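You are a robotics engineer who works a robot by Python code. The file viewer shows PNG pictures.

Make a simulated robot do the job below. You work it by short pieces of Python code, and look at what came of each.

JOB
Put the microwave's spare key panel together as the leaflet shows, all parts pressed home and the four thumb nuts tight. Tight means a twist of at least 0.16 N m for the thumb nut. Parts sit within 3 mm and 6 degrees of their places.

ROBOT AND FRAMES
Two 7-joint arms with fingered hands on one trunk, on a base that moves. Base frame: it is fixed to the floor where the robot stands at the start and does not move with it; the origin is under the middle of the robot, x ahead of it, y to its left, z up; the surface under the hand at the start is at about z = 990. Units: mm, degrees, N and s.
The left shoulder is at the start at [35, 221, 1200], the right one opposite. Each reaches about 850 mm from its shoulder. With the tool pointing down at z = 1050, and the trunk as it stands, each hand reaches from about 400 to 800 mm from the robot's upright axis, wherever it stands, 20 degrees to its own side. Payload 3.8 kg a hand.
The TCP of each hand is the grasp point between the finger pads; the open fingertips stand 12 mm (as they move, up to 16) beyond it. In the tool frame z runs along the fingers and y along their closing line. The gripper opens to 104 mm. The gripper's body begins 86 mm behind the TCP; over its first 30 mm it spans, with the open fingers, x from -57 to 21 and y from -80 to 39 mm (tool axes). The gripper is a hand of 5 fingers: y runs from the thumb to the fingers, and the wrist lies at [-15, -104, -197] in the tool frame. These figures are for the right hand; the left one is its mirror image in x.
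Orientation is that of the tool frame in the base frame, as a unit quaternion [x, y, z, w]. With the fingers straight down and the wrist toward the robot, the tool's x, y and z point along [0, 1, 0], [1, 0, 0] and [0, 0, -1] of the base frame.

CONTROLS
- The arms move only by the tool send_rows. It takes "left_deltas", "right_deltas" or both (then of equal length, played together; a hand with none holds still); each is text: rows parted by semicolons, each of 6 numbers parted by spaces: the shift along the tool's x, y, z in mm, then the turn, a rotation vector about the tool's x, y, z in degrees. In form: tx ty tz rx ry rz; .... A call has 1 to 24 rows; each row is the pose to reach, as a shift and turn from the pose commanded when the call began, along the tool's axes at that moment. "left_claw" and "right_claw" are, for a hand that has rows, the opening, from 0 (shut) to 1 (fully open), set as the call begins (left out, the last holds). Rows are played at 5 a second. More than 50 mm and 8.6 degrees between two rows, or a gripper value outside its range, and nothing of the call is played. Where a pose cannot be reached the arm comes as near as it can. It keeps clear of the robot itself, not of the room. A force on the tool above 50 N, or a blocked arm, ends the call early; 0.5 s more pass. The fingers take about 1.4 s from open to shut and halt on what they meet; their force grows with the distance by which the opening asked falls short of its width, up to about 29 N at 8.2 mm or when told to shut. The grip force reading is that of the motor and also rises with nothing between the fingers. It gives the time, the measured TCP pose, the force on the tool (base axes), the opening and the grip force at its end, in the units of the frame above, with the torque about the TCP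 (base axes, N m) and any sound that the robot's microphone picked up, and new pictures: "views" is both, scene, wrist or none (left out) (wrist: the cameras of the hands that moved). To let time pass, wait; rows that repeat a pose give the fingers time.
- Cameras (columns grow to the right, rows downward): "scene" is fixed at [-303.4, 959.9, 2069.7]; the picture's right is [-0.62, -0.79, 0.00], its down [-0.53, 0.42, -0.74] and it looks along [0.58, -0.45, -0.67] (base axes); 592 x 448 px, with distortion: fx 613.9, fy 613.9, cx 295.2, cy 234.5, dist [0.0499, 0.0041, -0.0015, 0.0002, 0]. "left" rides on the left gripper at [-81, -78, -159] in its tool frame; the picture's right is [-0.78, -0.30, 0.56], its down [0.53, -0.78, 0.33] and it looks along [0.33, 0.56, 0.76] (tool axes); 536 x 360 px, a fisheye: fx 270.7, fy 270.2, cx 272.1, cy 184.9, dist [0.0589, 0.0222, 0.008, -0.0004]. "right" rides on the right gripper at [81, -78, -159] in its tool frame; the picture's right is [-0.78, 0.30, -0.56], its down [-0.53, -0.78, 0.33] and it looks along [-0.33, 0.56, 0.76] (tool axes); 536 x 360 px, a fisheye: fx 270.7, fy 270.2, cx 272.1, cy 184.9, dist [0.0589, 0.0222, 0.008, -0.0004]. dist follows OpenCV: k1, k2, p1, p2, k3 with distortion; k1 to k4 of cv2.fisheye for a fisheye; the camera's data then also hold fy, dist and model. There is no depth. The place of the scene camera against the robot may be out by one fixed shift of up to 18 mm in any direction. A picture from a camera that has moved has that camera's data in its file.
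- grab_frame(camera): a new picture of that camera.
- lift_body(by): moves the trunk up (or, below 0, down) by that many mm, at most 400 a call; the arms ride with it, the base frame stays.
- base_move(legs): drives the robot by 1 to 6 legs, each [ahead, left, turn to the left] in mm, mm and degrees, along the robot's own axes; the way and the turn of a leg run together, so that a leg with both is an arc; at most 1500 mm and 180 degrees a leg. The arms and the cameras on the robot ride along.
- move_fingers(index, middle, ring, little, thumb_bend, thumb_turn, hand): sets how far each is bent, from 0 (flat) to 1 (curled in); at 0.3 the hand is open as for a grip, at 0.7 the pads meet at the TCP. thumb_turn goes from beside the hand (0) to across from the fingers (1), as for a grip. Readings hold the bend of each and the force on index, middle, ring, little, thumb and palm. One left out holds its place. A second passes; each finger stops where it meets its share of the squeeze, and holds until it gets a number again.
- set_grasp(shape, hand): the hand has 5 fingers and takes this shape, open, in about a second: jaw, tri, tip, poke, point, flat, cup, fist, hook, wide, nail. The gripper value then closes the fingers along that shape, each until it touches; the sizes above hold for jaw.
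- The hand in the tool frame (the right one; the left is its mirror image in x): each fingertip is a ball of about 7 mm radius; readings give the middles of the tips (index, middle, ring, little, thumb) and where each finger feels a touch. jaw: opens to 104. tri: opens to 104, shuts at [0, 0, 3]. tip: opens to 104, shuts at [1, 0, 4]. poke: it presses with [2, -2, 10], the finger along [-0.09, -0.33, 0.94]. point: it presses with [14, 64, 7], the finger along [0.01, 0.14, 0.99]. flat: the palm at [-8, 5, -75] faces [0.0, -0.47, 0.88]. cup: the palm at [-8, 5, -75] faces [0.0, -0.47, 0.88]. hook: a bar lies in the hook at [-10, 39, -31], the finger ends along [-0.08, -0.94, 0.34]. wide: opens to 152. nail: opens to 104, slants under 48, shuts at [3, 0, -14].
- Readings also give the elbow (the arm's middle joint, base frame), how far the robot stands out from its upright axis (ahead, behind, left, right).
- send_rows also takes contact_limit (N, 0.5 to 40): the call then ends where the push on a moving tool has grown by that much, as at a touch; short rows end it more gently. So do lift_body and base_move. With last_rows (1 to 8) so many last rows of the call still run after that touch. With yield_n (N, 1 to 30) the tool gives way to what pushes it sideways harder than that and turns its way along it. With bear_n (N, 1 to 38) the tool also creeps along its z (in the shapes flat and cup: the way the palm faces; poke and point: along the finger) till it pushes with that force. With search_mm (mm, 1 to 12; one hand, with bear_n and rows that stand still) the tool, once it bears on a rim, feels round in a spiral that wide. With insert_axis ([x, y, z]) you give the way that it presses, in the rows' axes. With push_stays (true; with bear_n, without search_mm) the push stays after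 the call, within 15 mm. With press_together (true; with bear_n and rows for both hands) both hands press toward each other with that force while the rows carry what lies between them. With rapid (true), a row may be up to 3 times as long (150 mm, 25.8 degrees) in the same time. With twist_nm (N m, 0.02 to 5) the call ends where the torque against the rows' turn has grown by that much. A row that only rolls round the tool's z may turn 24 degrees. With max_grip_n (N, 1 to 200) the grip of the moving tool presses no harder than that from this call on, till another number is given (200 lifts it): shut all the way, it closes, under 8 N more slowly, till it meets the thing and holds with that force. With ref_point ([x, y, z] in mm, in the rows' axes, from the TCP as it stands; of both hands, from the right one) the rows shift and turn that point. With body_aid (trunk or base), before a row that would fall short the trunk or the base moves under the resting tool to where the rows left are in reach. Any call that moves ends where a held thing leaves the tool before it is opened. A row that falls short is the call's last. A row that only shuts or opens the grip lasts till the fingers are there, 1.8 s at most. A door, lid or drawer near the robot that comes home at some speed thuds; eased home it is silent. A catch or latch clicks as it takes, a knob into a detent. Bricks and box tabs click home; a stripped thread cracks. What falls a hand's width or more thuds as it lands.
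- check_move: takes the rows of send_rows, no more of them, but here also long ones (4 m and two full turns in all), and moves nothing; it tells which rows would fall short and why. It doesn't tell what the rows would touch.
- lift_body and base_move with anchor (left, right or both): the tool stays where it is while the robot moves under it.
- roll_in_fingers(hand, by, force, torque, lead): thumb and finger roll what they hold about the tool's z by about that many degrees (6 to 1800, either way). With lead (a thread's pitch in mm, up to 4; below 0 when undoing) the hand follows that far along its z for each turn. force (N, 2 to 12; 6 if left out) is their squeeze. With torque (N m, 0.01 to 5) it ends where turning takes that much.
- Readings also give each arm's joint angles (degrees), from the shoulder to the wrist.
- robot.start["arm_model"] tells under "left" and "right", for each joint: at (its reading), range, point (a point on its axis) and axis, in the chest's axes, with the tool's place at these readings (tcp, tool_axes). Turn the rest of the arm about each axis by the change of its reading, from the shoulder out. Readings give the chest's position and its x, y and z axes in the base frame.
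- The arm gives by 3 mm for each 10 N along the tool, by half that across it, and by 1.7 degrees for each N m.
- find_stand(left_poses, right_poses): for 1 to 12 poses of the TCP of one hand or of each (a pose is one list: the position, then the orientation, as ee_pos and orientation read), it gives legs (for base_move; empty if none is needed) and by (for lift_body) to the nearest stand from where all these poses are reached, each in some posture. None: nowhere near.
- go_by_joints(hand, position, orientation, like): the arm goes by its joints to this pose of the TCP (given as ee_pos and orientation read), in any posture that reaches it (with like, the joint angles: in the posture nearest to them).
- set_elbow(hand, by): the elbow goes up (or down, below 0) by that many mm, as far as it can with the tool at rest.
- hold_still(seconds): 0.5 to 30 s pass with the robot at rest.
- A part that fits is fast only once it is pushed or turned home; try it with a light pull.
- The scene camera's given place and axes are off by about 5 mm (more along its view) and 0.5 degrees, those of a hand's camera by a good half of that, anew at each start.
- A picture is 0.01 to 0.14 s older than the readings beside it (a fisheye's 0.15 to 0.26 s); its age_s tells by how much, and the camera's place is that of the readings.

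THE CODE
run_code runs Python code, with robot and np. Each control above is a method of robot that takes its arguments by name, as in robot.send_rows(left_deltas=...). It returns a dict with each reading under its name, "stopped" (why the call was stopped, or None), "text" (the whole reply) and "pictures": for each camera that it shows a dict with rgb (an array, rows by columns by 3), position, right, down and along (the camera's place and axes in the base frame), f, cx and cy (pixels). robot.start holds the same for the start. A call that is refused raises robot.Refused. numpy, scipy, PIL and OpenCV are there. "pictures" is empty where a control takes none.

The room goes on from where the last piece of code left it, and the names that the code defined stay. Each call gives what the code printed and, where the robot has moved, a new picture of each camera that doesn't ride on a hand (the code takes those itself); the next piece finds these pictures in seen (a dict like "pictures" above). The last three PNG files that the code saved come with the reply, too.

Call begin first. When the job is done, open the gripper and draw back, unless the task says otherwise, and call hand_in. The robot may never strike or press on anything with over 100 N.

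Request:
begin()

```text
The code runs in /workdir/runs/start0.
time_s: 0.0
left_ee_pos: [382.9, 424.6, 1245.7]
left_orientation: [0.707, 0.708, 0.0, 0.001]
left_contact_force: [-0.4, -0.2, -0.3]
left_moment: [0.0, -0.01, 0.01]
left_gripper_width: 103.8
left_gripper_force: 0.1
left_shape: jaw
left_bend: [0.3, 0.3, 0.3, 0.3, 0.3, 0.97]
left_finger forces: [0.0, 0.0, 0.0, 0.0, 0.1, 0.1]
left_fingertips: [[-5.8, 57.4, 3.2], [11.5, 58.9, 3.5], [27.6, 59.8, -0.3], [43.4, 57.4, -18.6], [0.0, -58.8, 2.1]]
left_joint angles: [11.7, 88.1, 39.3, 109.3, 91.4, -99.0, 18.3]
left_elbow: [59.6, 514.2, 1211.2]
right_ee_pos: [425.4, 70.4, 1324.5]
right_orientation: [0.707, 0.708, 0.0, 0.0]
right_contact_force: [0.7, -0.7, -0.4]
right_moment: [0.04, 0.0, 0.0]
right_gripper_width: 103.6
right_gripper_force: 0.0
right_shape: jaw
right_bend: [0.3, 0.3, 0.3, 0.3, 0.3, 0.97]
right_finger forces: [0.0, 0.1, 0.0, 0.0, 0.1, 0.0]
right_fingertips: [[5.5, 57.9, 3.3], [-10.7, 59.2, 4.1], [-27.6, 59.8, -0.5], [-43.2, 57.0, -19.2], [0.8, -59.3, 2.1]]
right_joint angles: [147.0, 10.0, -94.3, 80.6, -75.2, 90.8, -109.8]
right_elbow: [214.7, -244.4, 1430.6]
trunk travel left (down, up): [-275.0, 181.0]
robot x, y, heading: [0.0, -0.3, 0.1]
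stands out: [501.0, 337.0, 575.0, 308.0]
chest position: [-3.5, 0.9, 1204.1]
chest axes: [[0.9961, 0.0, -0.0879], [0.0, 1.0, -0.0001], [0.0879, 0.0001, 0.9961]]
at 0 s; pictures: scene
```

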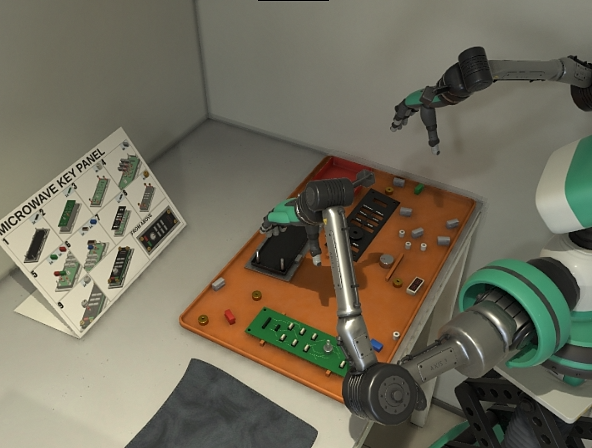

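```python
from PIL import Image
import cv2, os
print(robot.start.keys())
print(robot.start["arm_model"])
for cam in ["scene","left","right"]:
    r=robot.grab_frame(camera=cam)
    print(r.keys())
    p=r["pictures"][cam]
    print({k:v for k,v in p.items() if k!="rgb"})
    im=Image.fromarray(p["rgb"])
    im=im.resize((im.width*2,im.height*2),Image.LANCZOS)
    im.save(f"{cam}.png")
print(os.getcwd())
```

```text
dict_keys(['stopped', 'text', 'time_s', 'left_ee_pos', 'left_orientation', 'left_contact_force', 'left_moment', 'left_gripper_width', 'left_gripper_force', 'left_shape', 'left_bend', 'left_finger forces', 'left_fingertips', 'left_joint angles', 'left_elbow', 'right_ee_pos', 'right_orientation', 'right_contact_force', 'right_moment', 'right_gripper_width', 'right_gripper_force', 'right_shape', 'right_bend', 'right_finger forces', 'right_fingertips', 'right_joint angles', 'right_elbow', 'trunk travel left (down, up)', 'robot x, y, heading', 'stands out', 'chest position', 'chest axes', 'pictures', 'arm_model'])
{'left': {'at': [11.73, 88.05, 39.29, 109.35, 91.38, -99.04, 18.32], 'range': [[-66.0, 170.0], [-23.0, 147.0], [-147.0, 147.0], [2.0, 144.0], [-164.0, 164.0], [-115.0, 115.0], [-172.0, 172.0]], 'point': [[39.8, 151.9, 0.3], [39.8, 220.9, 0.3], [40.4, 308.5, -2.6], [60.4, 513.4, 13.6], [128.8, 508.9, 98.4], [260.6, 439.6, 264.4], [297.5, 439.6, 223.5]], 'axis': [[0.0, -1.0, -0.0001], [0.9791, 0.0, 0.2035], [-0.0069, -0.9994, 0.0332], [0.7774, -0.0262, -0.6284], [-0.5911, 0.3109, -0.7442], [-0.2335, -0.9492, -0.211], [-0.6696, -0.0004, 0.7427]], 'slides': [False, False, False, False, False, False, False], 'tcp': [382.0, 424.7, 77.0], 'tool_axes': [[0.0, 1.0, 0.0005], [0.9961, 0.0, 0.0878], [0.0878, 0.0005, -0.9961]]}, 'right': {'at': [146.99, 9.96, -94.28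, 80.61, -75.2, 90.82, -109.79], 'range': [[-66.0, 170.0], [-23.0, 147.0], [-147.0, 147.0], [2.0, 144.0], [-164.0, 164.0], [-115.0, 115.0], [-172.0, 172.0]], 'point': [[39.8, -152.2, 0.2], [39.8, -221.3, 0.2], [86.8, -236.4, 72.6], [201.0, -242.7, 244.5], [241.3, -153.8, 293.0], [295.3, 56.0, 346.0], [332.1, 56.0, 305.1]], 'axis': [[0.0, -1.0, -0.0001], [0.8387, 0.0001, -0.5446], [0.5364, -0.173, 0.8261], [-0.8293, 0.0734, 0.5539], [0.2419, 0.9408, 0.2374], [-0.6988, 0.3387, -0.6301], [0.6697, 0.0001, -0.7426]], 'slides': [False, False, False, False, False, False, False], 'tcp': [416.6, 71.1, 158.7], 'tool_axes': [[0.0, 1.0, 0.0002], [0.9961, -0.0001, 0.0879], [0.0879, 0.0002, -0.9961]]}}
dict_keys(['stopped', 'text', 'taken', 'pictures'])
{'position': array([-303.4,  959.9, 2069.7]), 'right': array([-0.6162, -0.7876,  0.    ]), 'down': array([-0.5312,  0.4157, -0.7383]), 'along': array([ 0.5814, -0.4549, -0.6745]), 'f': 613.9, 'cx': 295.2, 'cy': 234.5, 'fy': 613.9, 'dist': array([ 0.0499,  0.0041, -0.0015,  0.0002,  0.    ]), 'model': 'radial', 'age_s': 0.041}
dict_keys(['stopped', 'text', 'taken', 'pictures'])
{'position': array([ 304.6,  345.1, 1406. ]), 'right': array([-0.2975, -0.7763, -0.5558]), 'down': array([-0.7766,  0.5354, -0.332 ]), 'along': array([ 0.5553,  0.3329, -0.7622]), 'f': 270.7, 'cx': 272.1, 'cy': 184.9, 'fy': 270.2, 'dist': array([ 0.0589,  0.0222,  0.008 , -0.0004]), 'model': 'fisheye', 'age_s': 0.234}
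dict_keys(['stopped', 'text', 'taken', 'pictures'])
{'position': array([ 345.9,  150.7, 1484.3]), 'right': array([ 0.2969, -0.7764,  0.556 ]), 'down': array([-0.7763, -0.5352, -0.3329]), 'along': array([ 0.556 , -0.3328, -0.7616]), 'f': 270.7, 'cx': 272.1, 'cy': 184.9, 'fy': 270.2, 'dist': array([ 0.0589,  0.0222,  0.008 , -0.0004]), 'model': 'fisheye', 'age_s': 0.213}
/workdir/runs/start0
at 0 s; pictures: scene.png, left.png, right.png
```

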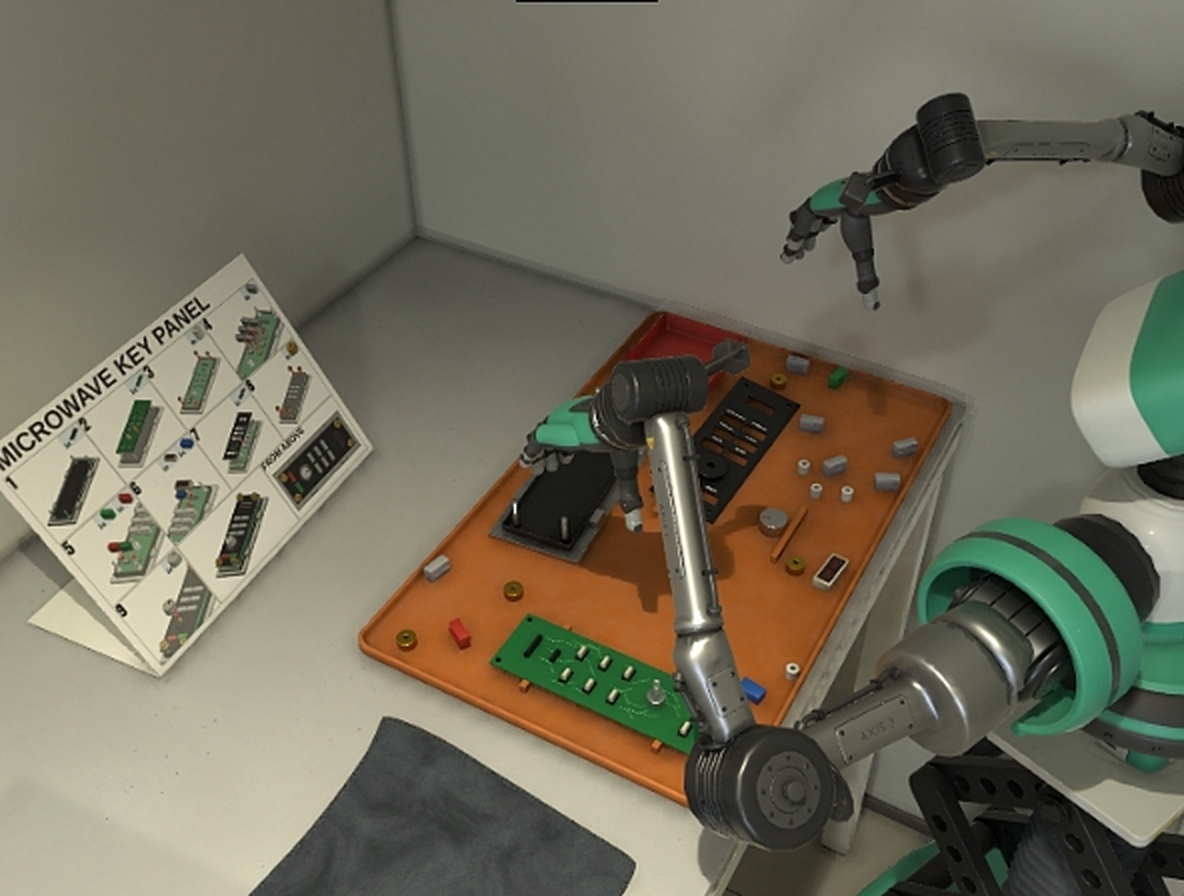

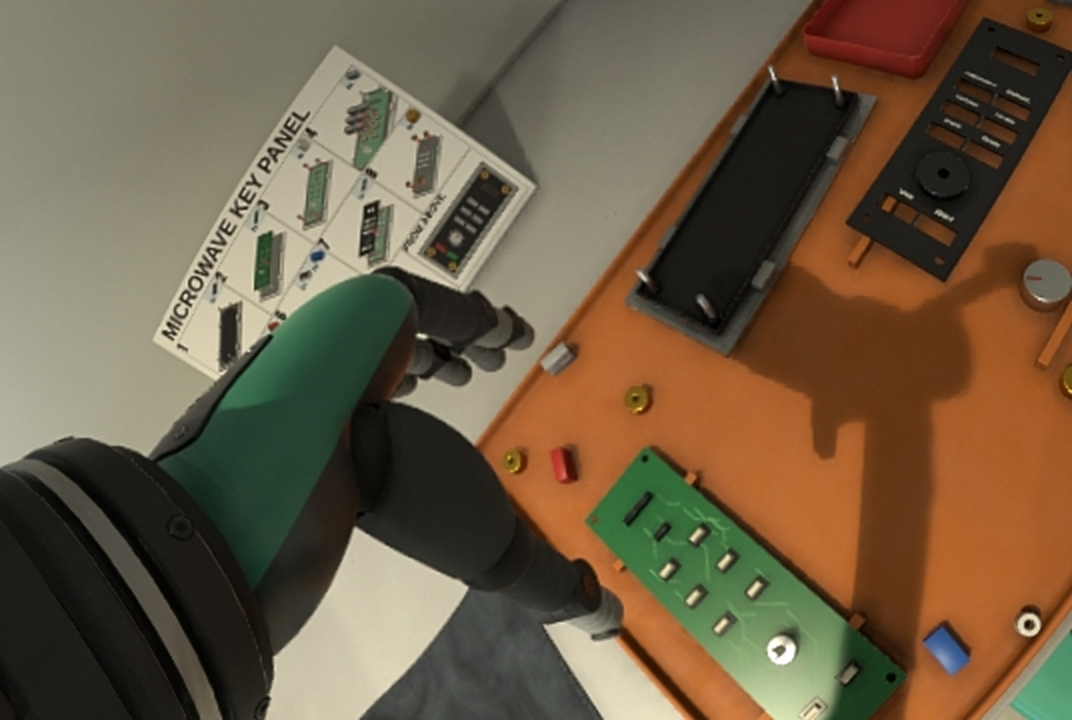

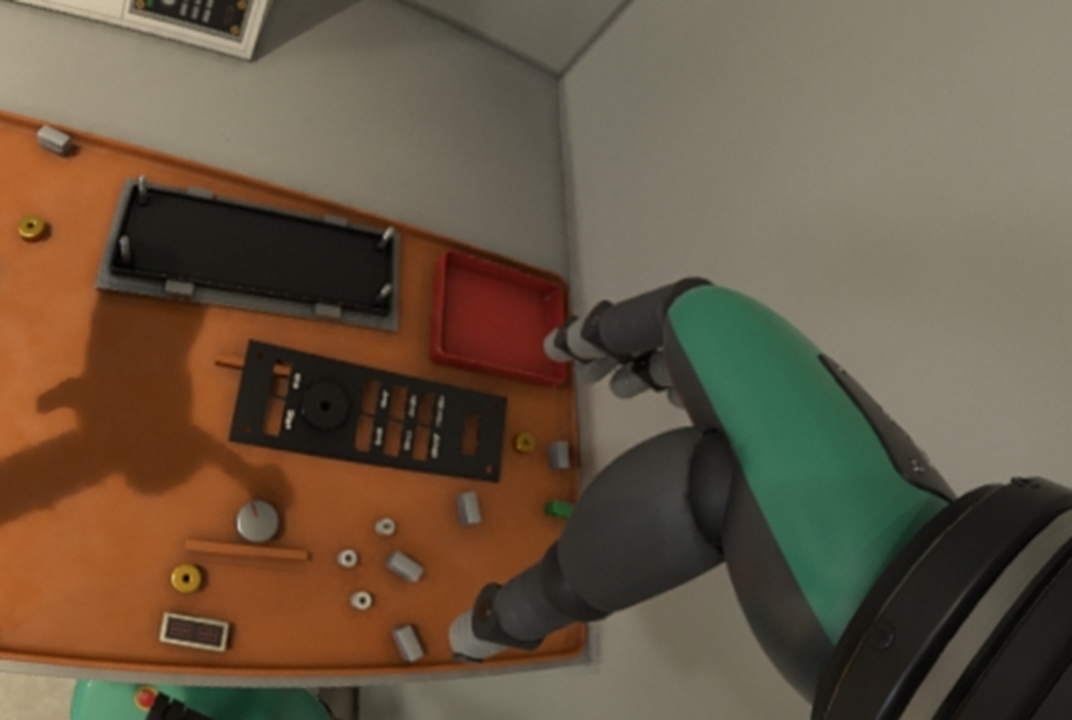

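```python
import time
lib = r'''
import numpy as np, cv2
from PIL import Image, ImageDraw
from scipy.spatial.transform import Rotation as Rot, Slerp
np.set_printoptions(precision=2, suppress=True, linewidth=160)
def camR(p):
    return np.array([p["right"],p["down"],p["along"]],float)
def proj(p,P):
    P=np.asarray(P,float); sh=P.shape[:-1]
    X=(P.reshape(-1,3)-np.asarray(p["position"]))@camR(p).T
    d=p["dist"]
    if p["model"]=="fisheye":
        r=np.hypot(X[:,0],X[:,1])+1e-12
        th=np.arctan2(r,X[:,2])
        td=th*(1+d[0]*th**2+d[1]*th**4+d[2]*th**6+d[3]*th**8)
        u=p["f"]*td*X[:,0]/r+p["cx"]; v=p["fy"]*td*X[:,1]/r+p["cy"]
    else:
        x=X[:,0]/X[:,2]; y=X[:,1]/X[:,2]; r2=x*x+y*y
        k=1+d[0]*r2+d[1]*r2**2+d[4]*r2**3
        xd=x*k+2*d[2]*x*y+d[3]*(r2+2*x*x); yd=y*k+d[2]*(r2+2*y*y)+2*d[3]*x*y
        u=p["f"]*xd+p["cx"]; v=p["fy"]*yd+p["cy"]
    return np.stack([u,v],-1).reshape(sh+(2,))
def ray(p,uv):
    u,v=uv; x=(u-p["cx"])/p["f"]; y=(v-p["cy"])/p["fy"]; d=p["dist"]
    if p["model"]=="fisheye":
        td=np.hypot(x,y)+1e-12; th=td
        for i in range(30):
            f=th*(1+d[0]*th**2+d[1]*th**4+d[2]*th**6+d[3]*th**8)-td
            g=1+3*d[0]*th**2+5*d[1]*th**4+7*d[2]*th**6+9*d[3]*th**8
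            th-=f/g
        X=np.array([np.sin(th)*x/td,np.sin(th)*y/td,np.cos(th)])
    else:
        K=np.array([[p["f"],0,p["cx"]],[0,p["fy"],p["cy"]],[0,0,1]])
        q=cv2.undistortPoints(np.array([[[u,v]]],float),K,np.asarray(d,float))[0,0]
        X=np.array([q[0],q[1],1]); X/=np.linalg.norm(X)
    w=camR(p).T@X
    return w/np.linalg.norm(w)
def onz(p,uv,z):
    d=ray(p,uv); o=np.asarray(p["position"],float)
    return o+d*(z-o[2])/d[2]
def tri(obs):
    A=np.zeros((3,3)); b=np.zeros(3)
    for p,uv in obs:
        d=ray(p,uv); M=np.eye(3)-np.outer(d,d); A+=M; b+=M@np.asarray(p["position"],float)
    X=np.linalg.solve(A,b)
    res=[np.linalg.norm((np.eye(3)-np.outer(ray(p,uv),ray(p,uv)))@(X-p["position"])) for p,uv in obs]
    return X,np.array(res)
def planeview(p,O,U,V,w,h,interp=cv2.INTER_CUBIC):
    jj,ii=np.meshgrid(np.arange(w),np.arange(h))
    P=np.asarray(O)+jj[...,None]*np.asarray(U)+ii[...,None]*np.asarray(V)
    uv=proj(p,P).astype(np.float32)
    return cv2.remap(p["rgb"],uv[...,0],uv[...,1],interp)
def top(p,x0,x1,y0,y1,z,s=2,grid=50,gain=1.0,lines=False):
    # x up, y to the left
    w=int((y1-y0)*s); h=int((x1-x0)*s)
    a=planeview(p,[x1,y1,z],[0,-1/s,0],[-1/s,0,0],w,h)
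    if gain!=1: a=(255*(a/255.)**(1/gain)).astype(np.uint8)
    im=Image.fromarray(a); d=ImageDraw.Draw(im)
    if grid:
        xs=np.arange(np.ceil(x0/grid)*grid,x1+1e-6,grid); ys=np.arange(np.ceil(y0/grid)*grid,y1+1e-6,grid)
        for x in xs:
            r=(x1-x)*s; d.line([0,r,w if lines else 8,r],fill=(0,255,255)); d.text((10,r-5),f"{x:.0f}",fill=(0,255,255))
        for y in ys:
            c=(y1-y)*s; d.line([c,0,c,h if lines else 8],fill=(0,255,255)); d.text((c-8,10),f"{y:.0f}",fill=(0,255,255))
        if not lines:
            for x in xs:
                for y in ys:
                    r=(x1-x)*s;c=(y1-y)*s; d.line([c-2,r,c+2,r],fill=(0,255,255)); d.line([c,r-2,c,r+2],fill=(0,255,255))
    return im
def up(p,s=2,box=None,gain=1.0):
    a=p["rgb"]
    if gain!=1: a=(255*(a/255.)**(1/gain)).astype(np.uint8)
    im=Image.fromarray(a)
    if box: im=im.crop(box)
    return im.resize((int(im.width*s),int(im.height*s)),Image.LANCZOS)
def hcat(ims):
    W=sum(i.width for i in ims); H=max(i.height for i in ims); o=Image.new("RGB",(W,H)); x=0
    for i in ims: o.paste(i,(x,0)); x+=i.width
    return o
def vcat(ims):
    W=max(i.width for i in ims); H=sum(i.height for i in ims); o=Image.new("RGB",(W,H)); y=0
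    for i in ims: o.paste(i,(0,y)); y+=i.height
    return o
def grab(c):
    return robot.grab_frame(camera=c)["pictures"][c]
'''
open("lib1.py","w").write(lib); exec(lib)
S0=grab("scene");L0=grab("left");R0=grab("right")
top(L0,200,750,-150,650,990,s=1.4).save("a.png")
top(R0,200,750,-150,650,990,s=1.4).save("b.png")
top(S0,150,1000,-200,900,990,s=1).save("c.png")
for n,a,b,c in [("leaf TR",(242/2,255/2),(336/2,46/2),None),("leaf BR",(372/2,450/2),(538/2,186/2),(252/2,58/2)),("leaf TL",(-2/2,470/2),(153/2,343/2),None),("nut",(513/2,590/2),(637/2,398/2),(31/2,227/2))]:
    obs=[(S0,a),(L0,b)]+([(R0,c)] if c else [])
    print(n,tri(obs))
print(onz(S0,(162/2,678/2),985),onz(S0,(372/2,450/2),985))
```

```text
leaf TR (array([ 956.05,  507.54, 1255.63]), array([1.35, 1.35]))
leaf BR (array([ 828.05,  441.34, 1002.46]), array([4.44, 1.32, 3.48]))
leaf TL (array([ 762.13,  863.  , 1252.79]), array([4.69, 4.69]))
nut (array([ 506.04,  444.54, 1012.53]), array([4.98, 6.05, 1.08]))
[653.15 808.52 985.  ] [840.02 434.14 985.  ]
at 0 s; pictures: a.png, b.png, c.png
```

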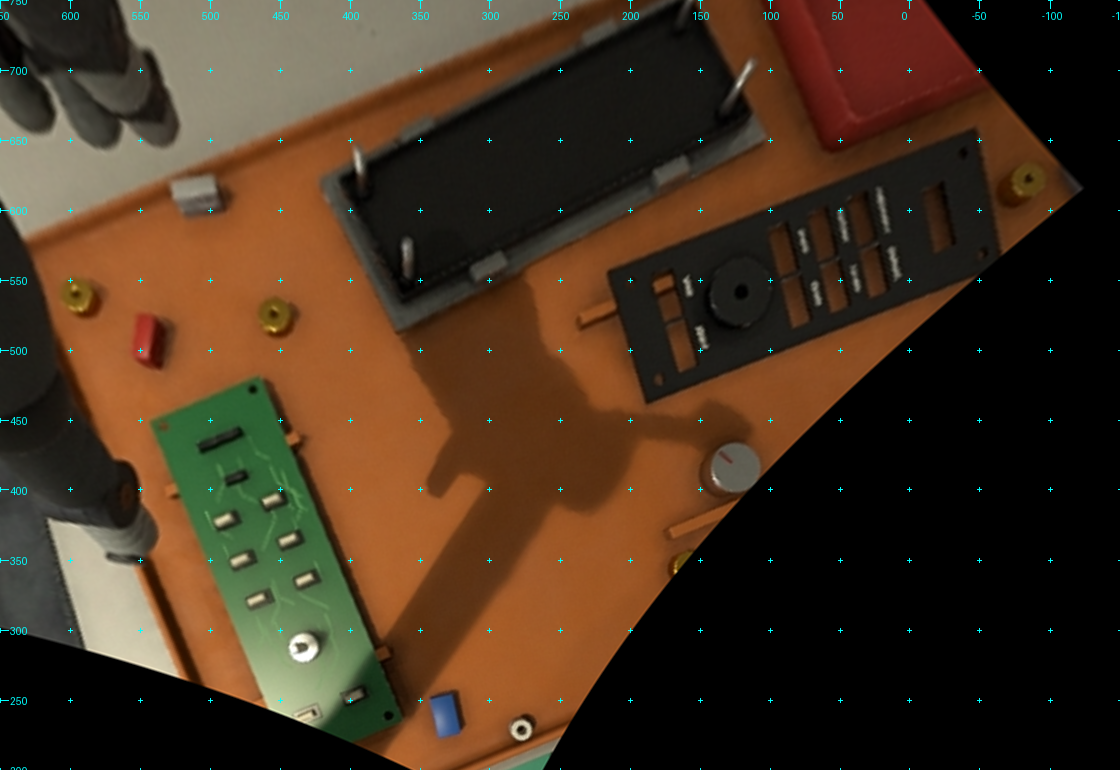

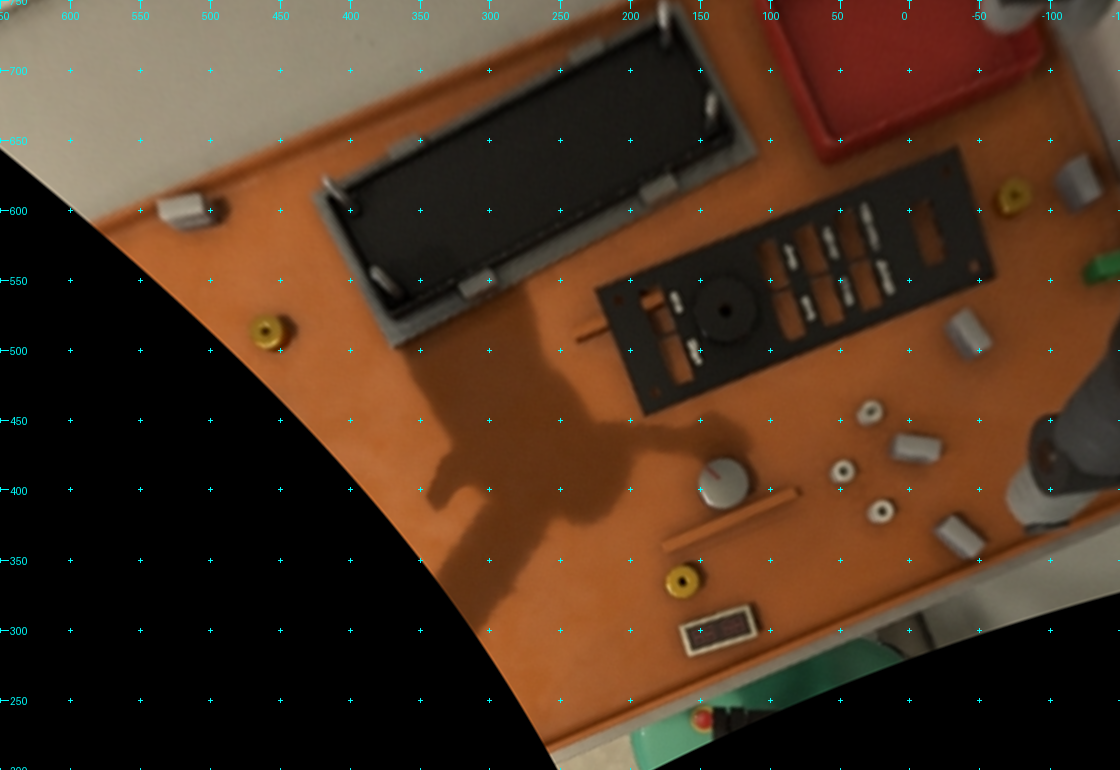

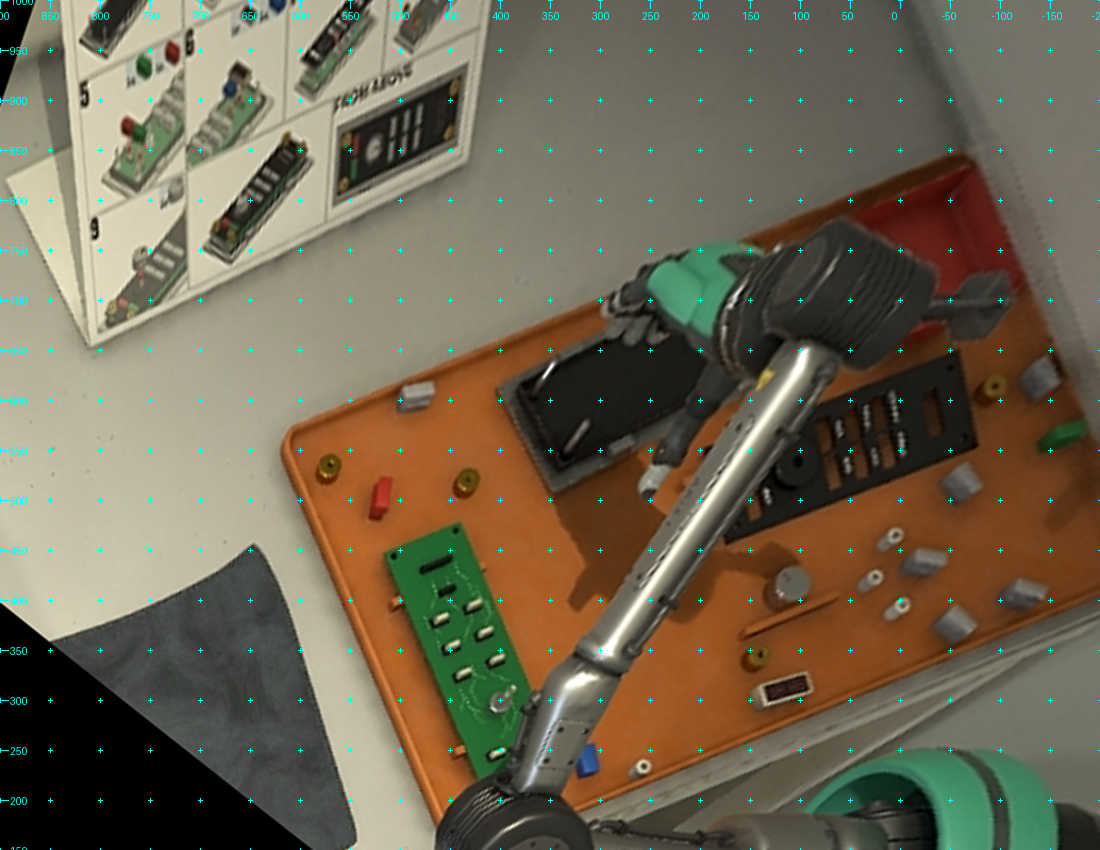

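```python
lib2 = r'''
st=dict(robot.start) if "st" not in globals() else st
def upd(r):
    for k,v in r.items():
        if k not in("pictures",): st[k]=v
    return r
def pose(h):
    return np.array(st[h+"_ee_pos"],float), Rot.from_quat(st[h+"_orientation"]).as_matrix()
def Rz(a): return Rot.from_euler("z",a,degrees=True).as_matrix()
def Rv(v): return Rot.from_rotvec(np.radians(np.asarray(v,float))).as_matrix()
RD=np.array([[0,1,0],[1,0,0],[0,0,-1]],float).T
def down(yaw=0): return Rz(yaw)@RD
def quat(R): return list(Rot.from_matrix(R).as_quat())
def fmt(rows): return "; ".join(" ".join(f"{x:.3f}" for x in r) for r in rows)
def mkrows(h,P,R=None,step=40,astep=7.5,start=None,nmin=1):
    p0,R0=pose(h) if start is None else start
    if R is None: R=R0
    d=R0.T@(np.asarray(P,float)-p0); rv=np.degrees(Rot.from_matrix(R0.T@R).as_rotvec())
    n=max(nmin,int(np.ceil(np.linalg.norm(d)/step)),int(np.ceil(np.linalg.norm(rv)/astep)))
    return [np.r_[d*k/n,rv*k/n] for k in range(1,n+1)]
def brief(h,r=None):
    p,R=pose(h)
    yaw=np.degrees(np.arctan2(R[1,1],R[0,1]))
    print(h,"p",p,"z",R[:,2].round(3),"yaw %.1f"%yaw,"F",st[h+"_contact_force"],"M",st[h+"_moment"],"w",st[h+"_gripper_width"],"gf",st[h+"_gripper_force"],"ff",st[h+"_finger forces"],"| stop:",st.get("stopped"))
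def send(h,rows,claw=None,**kw):
    a={h+"_deltas":fmt(rows)}
    if claw is not None: a[h+"_claw"]=float(claw)
    return upd(robot.send_rows(**a,**kw))
def move(h,P,R=None,step=40,astep=7.5,claw=None,verbose=True,hold=0,**kw):
    P=np.asarray(P,float)
    if R is None: R=pose(h)[1]
    for it in range(12):
        rows=mkrows(h,P,R,step,astep)
        last=len(rows)+hold<=24
        if last: rows=rows+[rows[-1]]*hold
        r=send(h,rows[:24],claw,**kw)
        if r["stopped"] or last: break
    if verbose or r["stopped"]: brief(h)
    return r
def chk(h,P,R=None):
    rows=mkrows(h,P,R,step=60,astep=15)
    if len(rows)>24: rows=mkrows(h,P,R,step=200,astep=30)
    r=robot.check_move(**{h+"_deltas":fmt(rows)})
    return r["text"]
CAMP={"left":np.array([-81,-78,-159.]),"right":np.array([81,-78,-159.])}
'''
open("lib2.py","w").write(lib2); exec(lib2)
r=upd(robot.hold_still(seconds=0.5)); print(r["text"])
CAMR={};
for h,p in (("left",L0),("right",R0)):
    P,R=pose(h); CAMP[h]=R.T@(p["position"]-P); CAMR[h]=camR(p)@R; print(h,CAMP[h],CAMR[h])
def fakecam(h,P,R):
    p=dict(L0 if h=="left" else R0); C=CAMR[h]@R.T
    p["position"]=np.asarray(P)+R@CAMP[h]; p["right"],p["down"],p["along"]=C
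    return p
LF=np.array([[762,863,1253],[956,507,1256],[828,441,1002],[640,800,1000]],float)
for P,R in [([560,560,1230],Rz(20)@Rv([0,-20,0])@RD),([600,600,1200],Rz(10)@Rv([0,-20,0])@RD),([560,660,1170],Rz(20)@Rv([0,-20,0])@RD)]:
    c=fakecam("left",P,R); print(c["position"],proj(c,LF).round().tolist()); print(chk("left",P,R))
```

```text
time_s: 0.5
left_ee_pos: [382.8, 424.6, 1245.7]
left_orientation: [0.707, 0.708, 0.0, 0.001]
left_contact_force: [0.3, -0.2, 0.6]
left_mean force: [-0.01, -0.16, -0.27]
left_moment: [0.02, 0.0, -0.02]
left_gripper_width: 103.8
left_gripper_force: 0.1
left_shape: jaw
left_bend: [0.3, 0.3, 0.3, 0.3, 0.3, 0.97]
left_finger forces: [0.0, 0.0, 0.0, 0.0, 0.1, 0.0]
left_fingertips: [[-5.8, 57.4, 3.2], [11.5, 58.9, 3.5], [27.6, 59.8, -0.3], [43.4, 57.4, -18.6], [0.0, -58.8, 2.1]]
left_joint angles: [11.7, 88.1, 39.3, 109.4, 91.4, -99.0, 18.3]
left_elbow: [59.6, 514.2, 1211.2]
right_ee_pos: [425.3, 70.5, 1324.4]
right_orientation: [0.707, 0.708, 0.0, 0.0]
right_contact_force: [0.1, -0.5, 0.4]
right_mean force: [0.12, 0.18, -0.2]
right_moment: [0.01, -0.01, -0.01]
right_gripper_width: 103.6
right_gripper_force: 0.1
right_shape: jaw
right_bend: [0.3, 0.3, 0.3, 0.3, 0.3, 0.97]
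right_finger forces: [0.0, 0.0, 0.0, 0.0, 0.1, 0.0]
right_fingertips: [[5.5, 57.9, 3.3], [-10.7, 59.2, 4.1], [-27.6, 59.8, -0.5], [-43.2, 57.0, -19.2], [0.8, -59.3, 2.1]]
right_joint angles: [147.0, 9.9, -94.3, 80.6, -75.2, 90.8, -109.8]
right_elbow: [216.2, -241.7, 1429.5]
trunk travel left (down, up): [-275.0, 181.0]
robot x, y, heading: [0.0, -0.3, 0.1]
stands out: [501.0, 337.0, 575.0, 308.0]
chest position: [-3.6, 0.9, 1204.1]
chest axes: [[0.9961, 0.0, -0.0879], [0.0, 1.0, -0.0001], [0.0879, 0.0001, 0.9961]]
left [ -79.62  -78.09 -160.3 ] [[-0.78 -0.3   0.56]
 [ 0.54 -0.78  0.33]
 [ 0.33  0.55  0.76]]
right [  80.31  -79.29 -159.9 ] [[-0.78  0.3  -0.56]
 [-0.53 -0.78  0.33]
 [-0.33  0.56  0.76]]
[ 466.76  441.34 1353.92] [[163.0, 162.0], [332.0, 7.0], [440.0, 142.0], [262.0, 277.0]]
every row is in reach
left fingertips at the last pose, as now bent (base frame): [[615.0, 573.0, 1248.0], [610.0, 590.0, 1247.0], [604.0, 606.0, 1251.0], [590.0, 616.0, 1268.0], [509.0, 541.0, 1209.0]]
[ 487.57  499.33 1323.92] [[131.0, 186.0], [309.0, 4.0], [437.0, 136.0], [257.0, 310.0]]
every row is in reach
left fingertips at the last pose, as now bent (base frame): [[656.0, 604.0, 1218.0], [654.0, 621.0, 1217.0], [651.0, 637.0, 1221.0], [639.0, 650.0, 1238.0], [546.0, 591.0, 1179.0]]
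[ 466.76  541.34 1293.92] [[165.0, 115.0], [365.0, -59.0], [491.0, 92.0], [284.0, 257.0]]
every row is in reach
left fingertips at the last pose, as now bent (base frame): [[615.0, 673.0, 1188.0], [610.0, 690.0, 1187.0], [604.0, 706.0, 1192.0], [590.0, 717.0, 1208.0], [509.0, 642.0, 1149.0]]
at 1 s; pictures: scene
```

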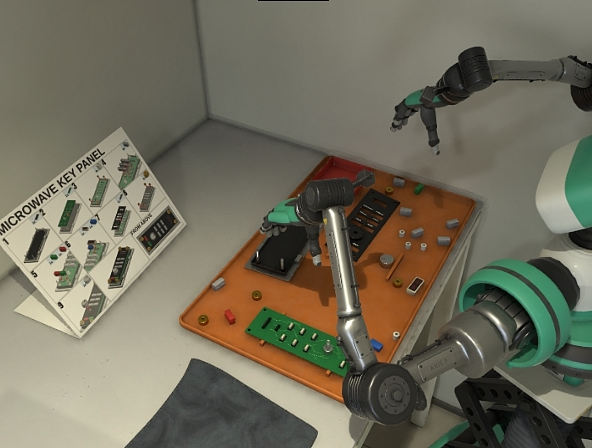

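```python
upd(robot.set_grasp(shape="fist",hand="left"))
nL=np.array([-0.764,-0.417,0.494])
P=[610,640,1200];R=Rz(10)@Rv([0,-5,0])@RD
print((np.array(P)-LF.mean(0))@nL, chk("left",P,R))
move("left",P,R)
robot.hold_still(seconds=0.5)
L1=grab("left"); up(L1).save("a.png")
def leaf(p,s=3,u0=-30,u1=440,v0=-20,v1=320):
    U=LF[1]-LF[0];U/=np.linalg.norm(U);V=LF[2]-LF[1];V-=U*(V@U);V/=np.linalg.norm(V)
    return Image.fromarray(planeview(p,LF[0]+U*u0+V*v0,U/s,V/s,int((u1-u0)*s),int((v1-v0)*s)))
leaf(L1).save("b.png")
```

```text
183.49425 left hand would fall short: row 6 (row 6: the arm is stretched; short by 22.0 mm and 1.0 degrees; no clear posture reaches the last pose from here; it does with the base 100.0 mm ahead and 0.0 to the left; it does with the tool turned by [24.0, -17.0, 2.0] degrees about the base axes; with body_aid the robot looks for a place from which the rows are in reach)
left fingertips at the last pose, as now bent (base frame): [[603.0, 631.0, 1254.0], [596.0, 648.0, 1252.0], [591.0, 662.0, 1257.0], [589.0, 675.0, 1261.0], [644.0, 614.0, 1224.0]]
left p [ 592.2  625.9 1204.9] z [ 0.08  0.01 -1.  ] yaw 9.1 F [-0.8, 0.1, -0.5] M [0.01, -0.04, 0.02] w 0.1 gf 0.1 ff [0.0, 0.1, 0.1, 0.1, 0.0, 0.1] | stop: None
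at 5 s; pictures: scene, a.png, b.png
```

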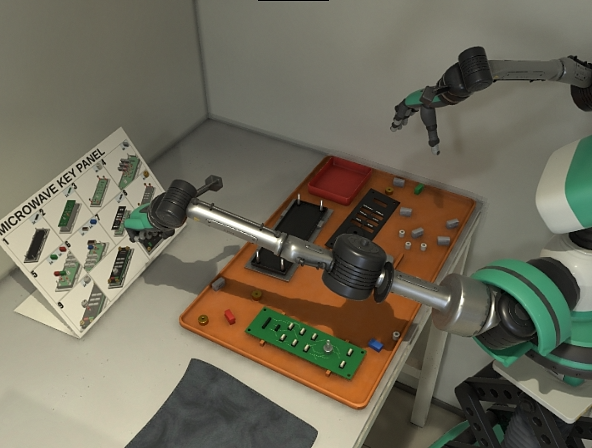

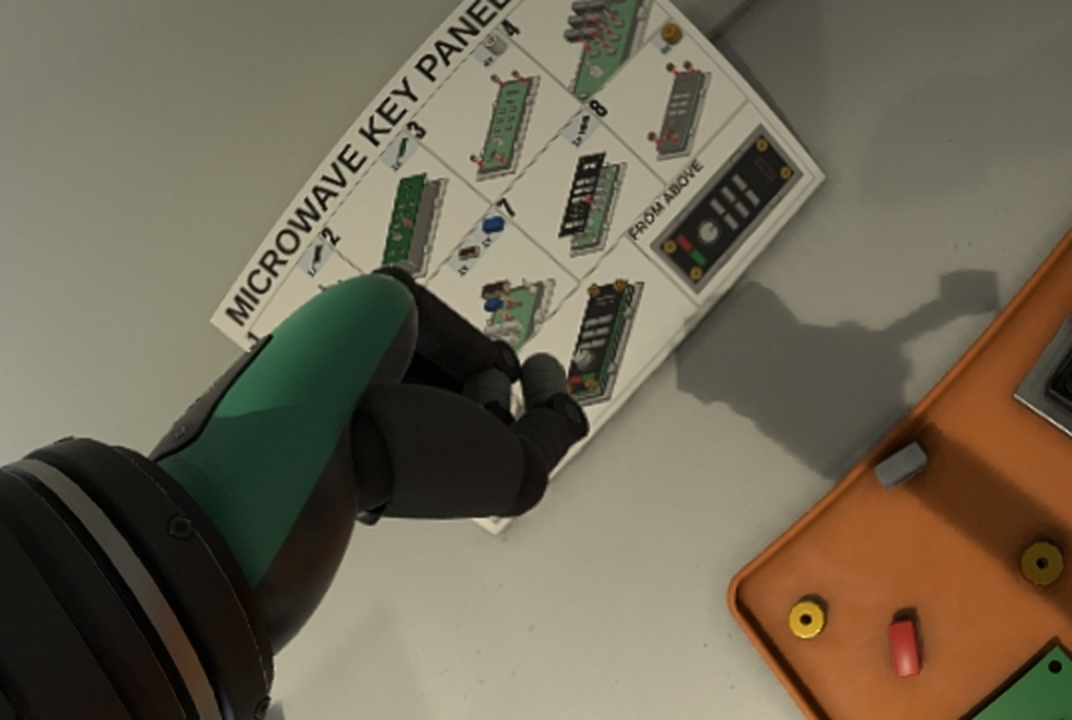

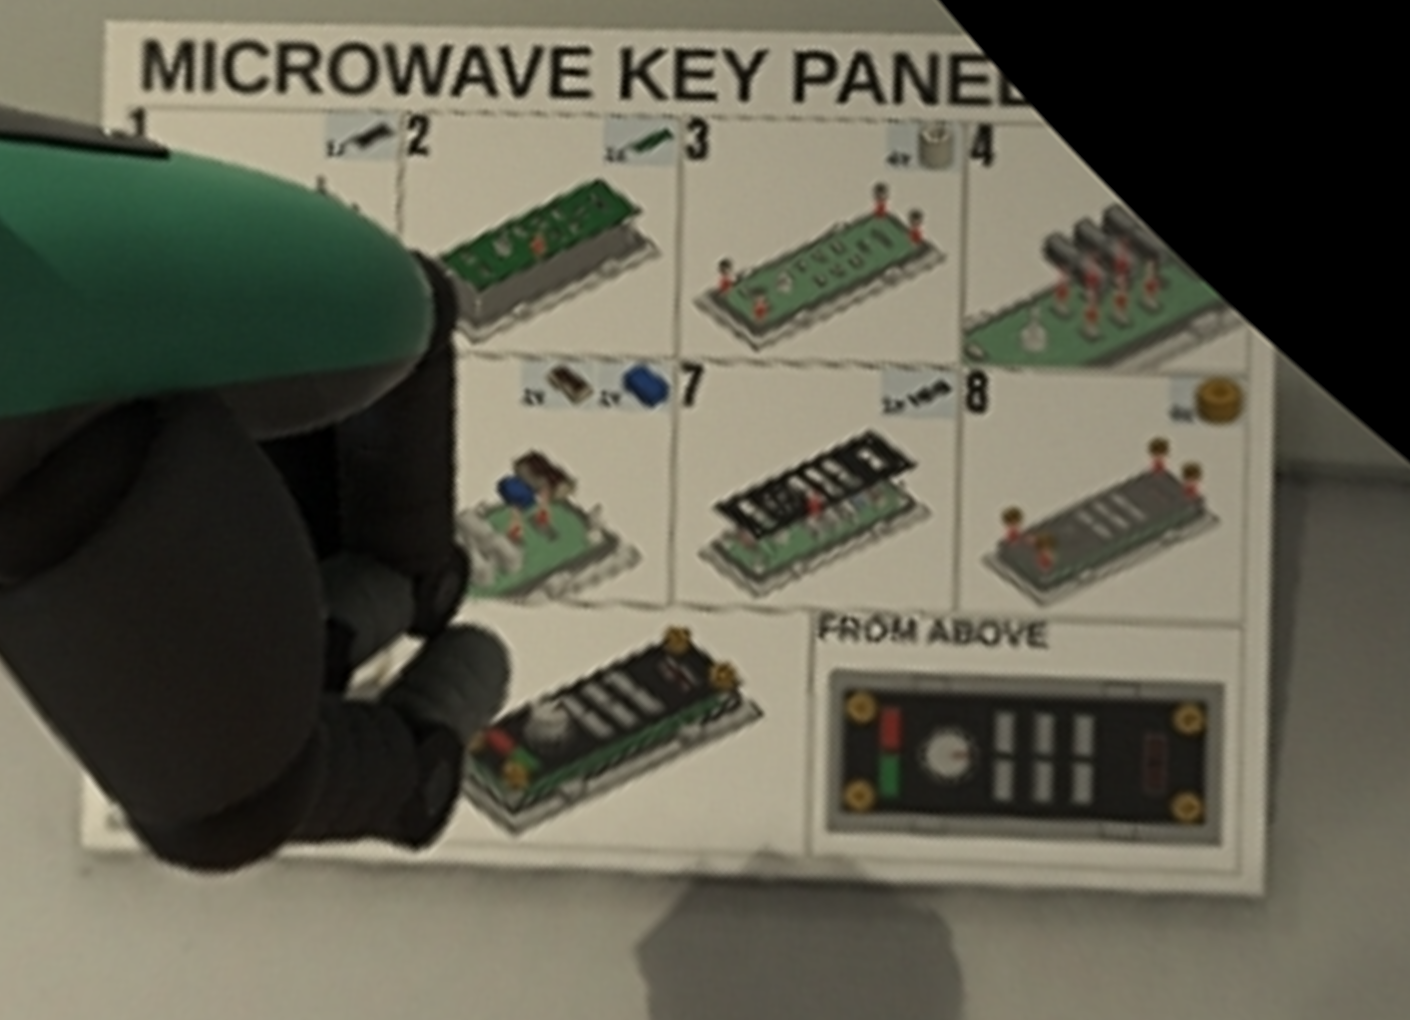

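```python
S1=seen["scene"]
W=np.array([15,-104,-197.])
p0,R0=pose("left"); w0=p0+R0@W; print(w0)
cands=[Rz(45)@Rv([0,-10,0])@RD, Rz(45)@Rv([0,-25,0])@RD, Rz(60)@Rv([0,-10,0])@RD]
for R in cands:
    for w in ([470,640,1330],[490,620,1300]):
        P=np.array(w)-R@W
        c=fakecam("left",P,R); print(P,(P-LF.mean(0))@nL,c["position"],proj(c,LF).round().tolist()); print(chk("left",P,R).split("\n")[0])
```

```text
[ 472.04  621.43 1393.03]
[ 577.22  726.   1154.05] 149.97790351102284 [ 559.46  595.65 1298.36] [[207.0, 18.0], [572.0, -199.0], [646.0, 108.0], [325.0, 216.0]]
every row is in reach
[ 597.22  706.   1124.05] 128.21790351102283 [ 579.46  575.65 1268.36] [[170.0, 17.0], [545.0, -231.0], [640.0, 102.0], [296.0, 218.0]]
every row is in reach
[ 606.13  754.91 1195.41] 136.26724673642784 [ 564.48  600.67 1307.69] [[261.0, 80.0], [606.0, -125.0], [713.0, 174.0], [363.0, 284.0]]
every row is in reach
[ 626.13  734.91 1165.41] 114.50724673642785 [ 584.48  580.67 1277.69] [[227.0, 77.0], [578.0, -150.0], [706.0, 169.0], [334.0, 285.0]]
every row is in reach
[ 551.3   750.82 1154.05] 159.4256885762352 [ 567.89  620.31 1298.36] [[275.0, -36.0], [784.0, -241.0], [750.0, 168.0], [366.0, 198.0]]
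every row is in reach
[ 571.3   730.82 1124.05] 137.66568857623517 [ 587.89  600.31 1268.36] [[234.0, -42.0], [764.0, -294.0], [748.0, 161.0], [336.0, 195.0]]
every row is in reach
at 5 s; pictures: scene
```

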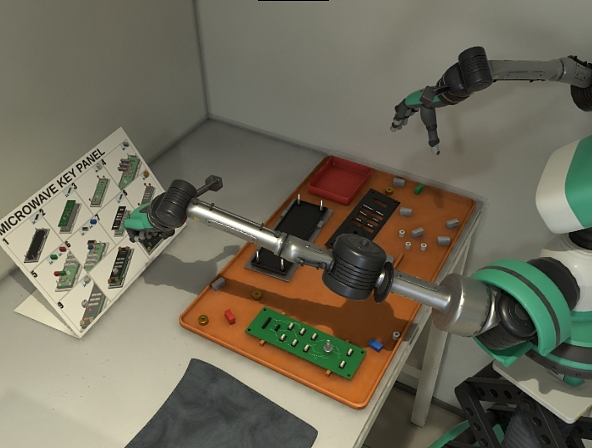

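```python
R=Rz(45)@Rv([0,-25,0])@RD
move("left",np.array([480,640,1310])-R@W,R); robot.hold_still(seconds=0.5)
L2=grab("left"); leaf(L2).save("a.png")
R=Rz(5)@Rv([0,-22,0])@RD
P=np.array([545,520,1300])-R@W
c=fakecam("left",P,R); print(P,(P-LF.mean(0))@nL,c["position"],proj(c,LF).round().tolist()); print(chk("left",P,R).split("\n")[0])
move("left",P,R); robot.hold_still(seconds=0.5)
L3=grab("left"); leaf(L3).save("b.png")
```

```text
left p [ 615.   751.9 1175.6] z [ 0.3   0.3  -0.91] yaw 45.1 F [-0.3, -0.2, -0.3] M [0.04, 0.01, -0.04] w 0.1 gf 0.1 ff [0.2, 0.0, 0.0, 0.0, 0.1, 0.1] | stop: None
[ 715.88  519.89 1156.3 ] 131.0973949646483 [ 590.88  429.04 1275.68] [[50.0, 263.0], [234.0, 42.0], [400.0, 198.0], [193.0, 397.0]]
every row is in reach
left p [ 718.5  516.5 1153.7] z [ 0.37  0.04 -0.93] yaw 5.2 F [0.8, -0.4, 0.0] M [-0.03, 0.01, 0.02] w 0.1 gf 0.0 ff [0.1, 0.0, 0.1, 0.0, 0.0, 0.0] | stop: None
at 10 s; pictures: scene, a.png, b.png
```

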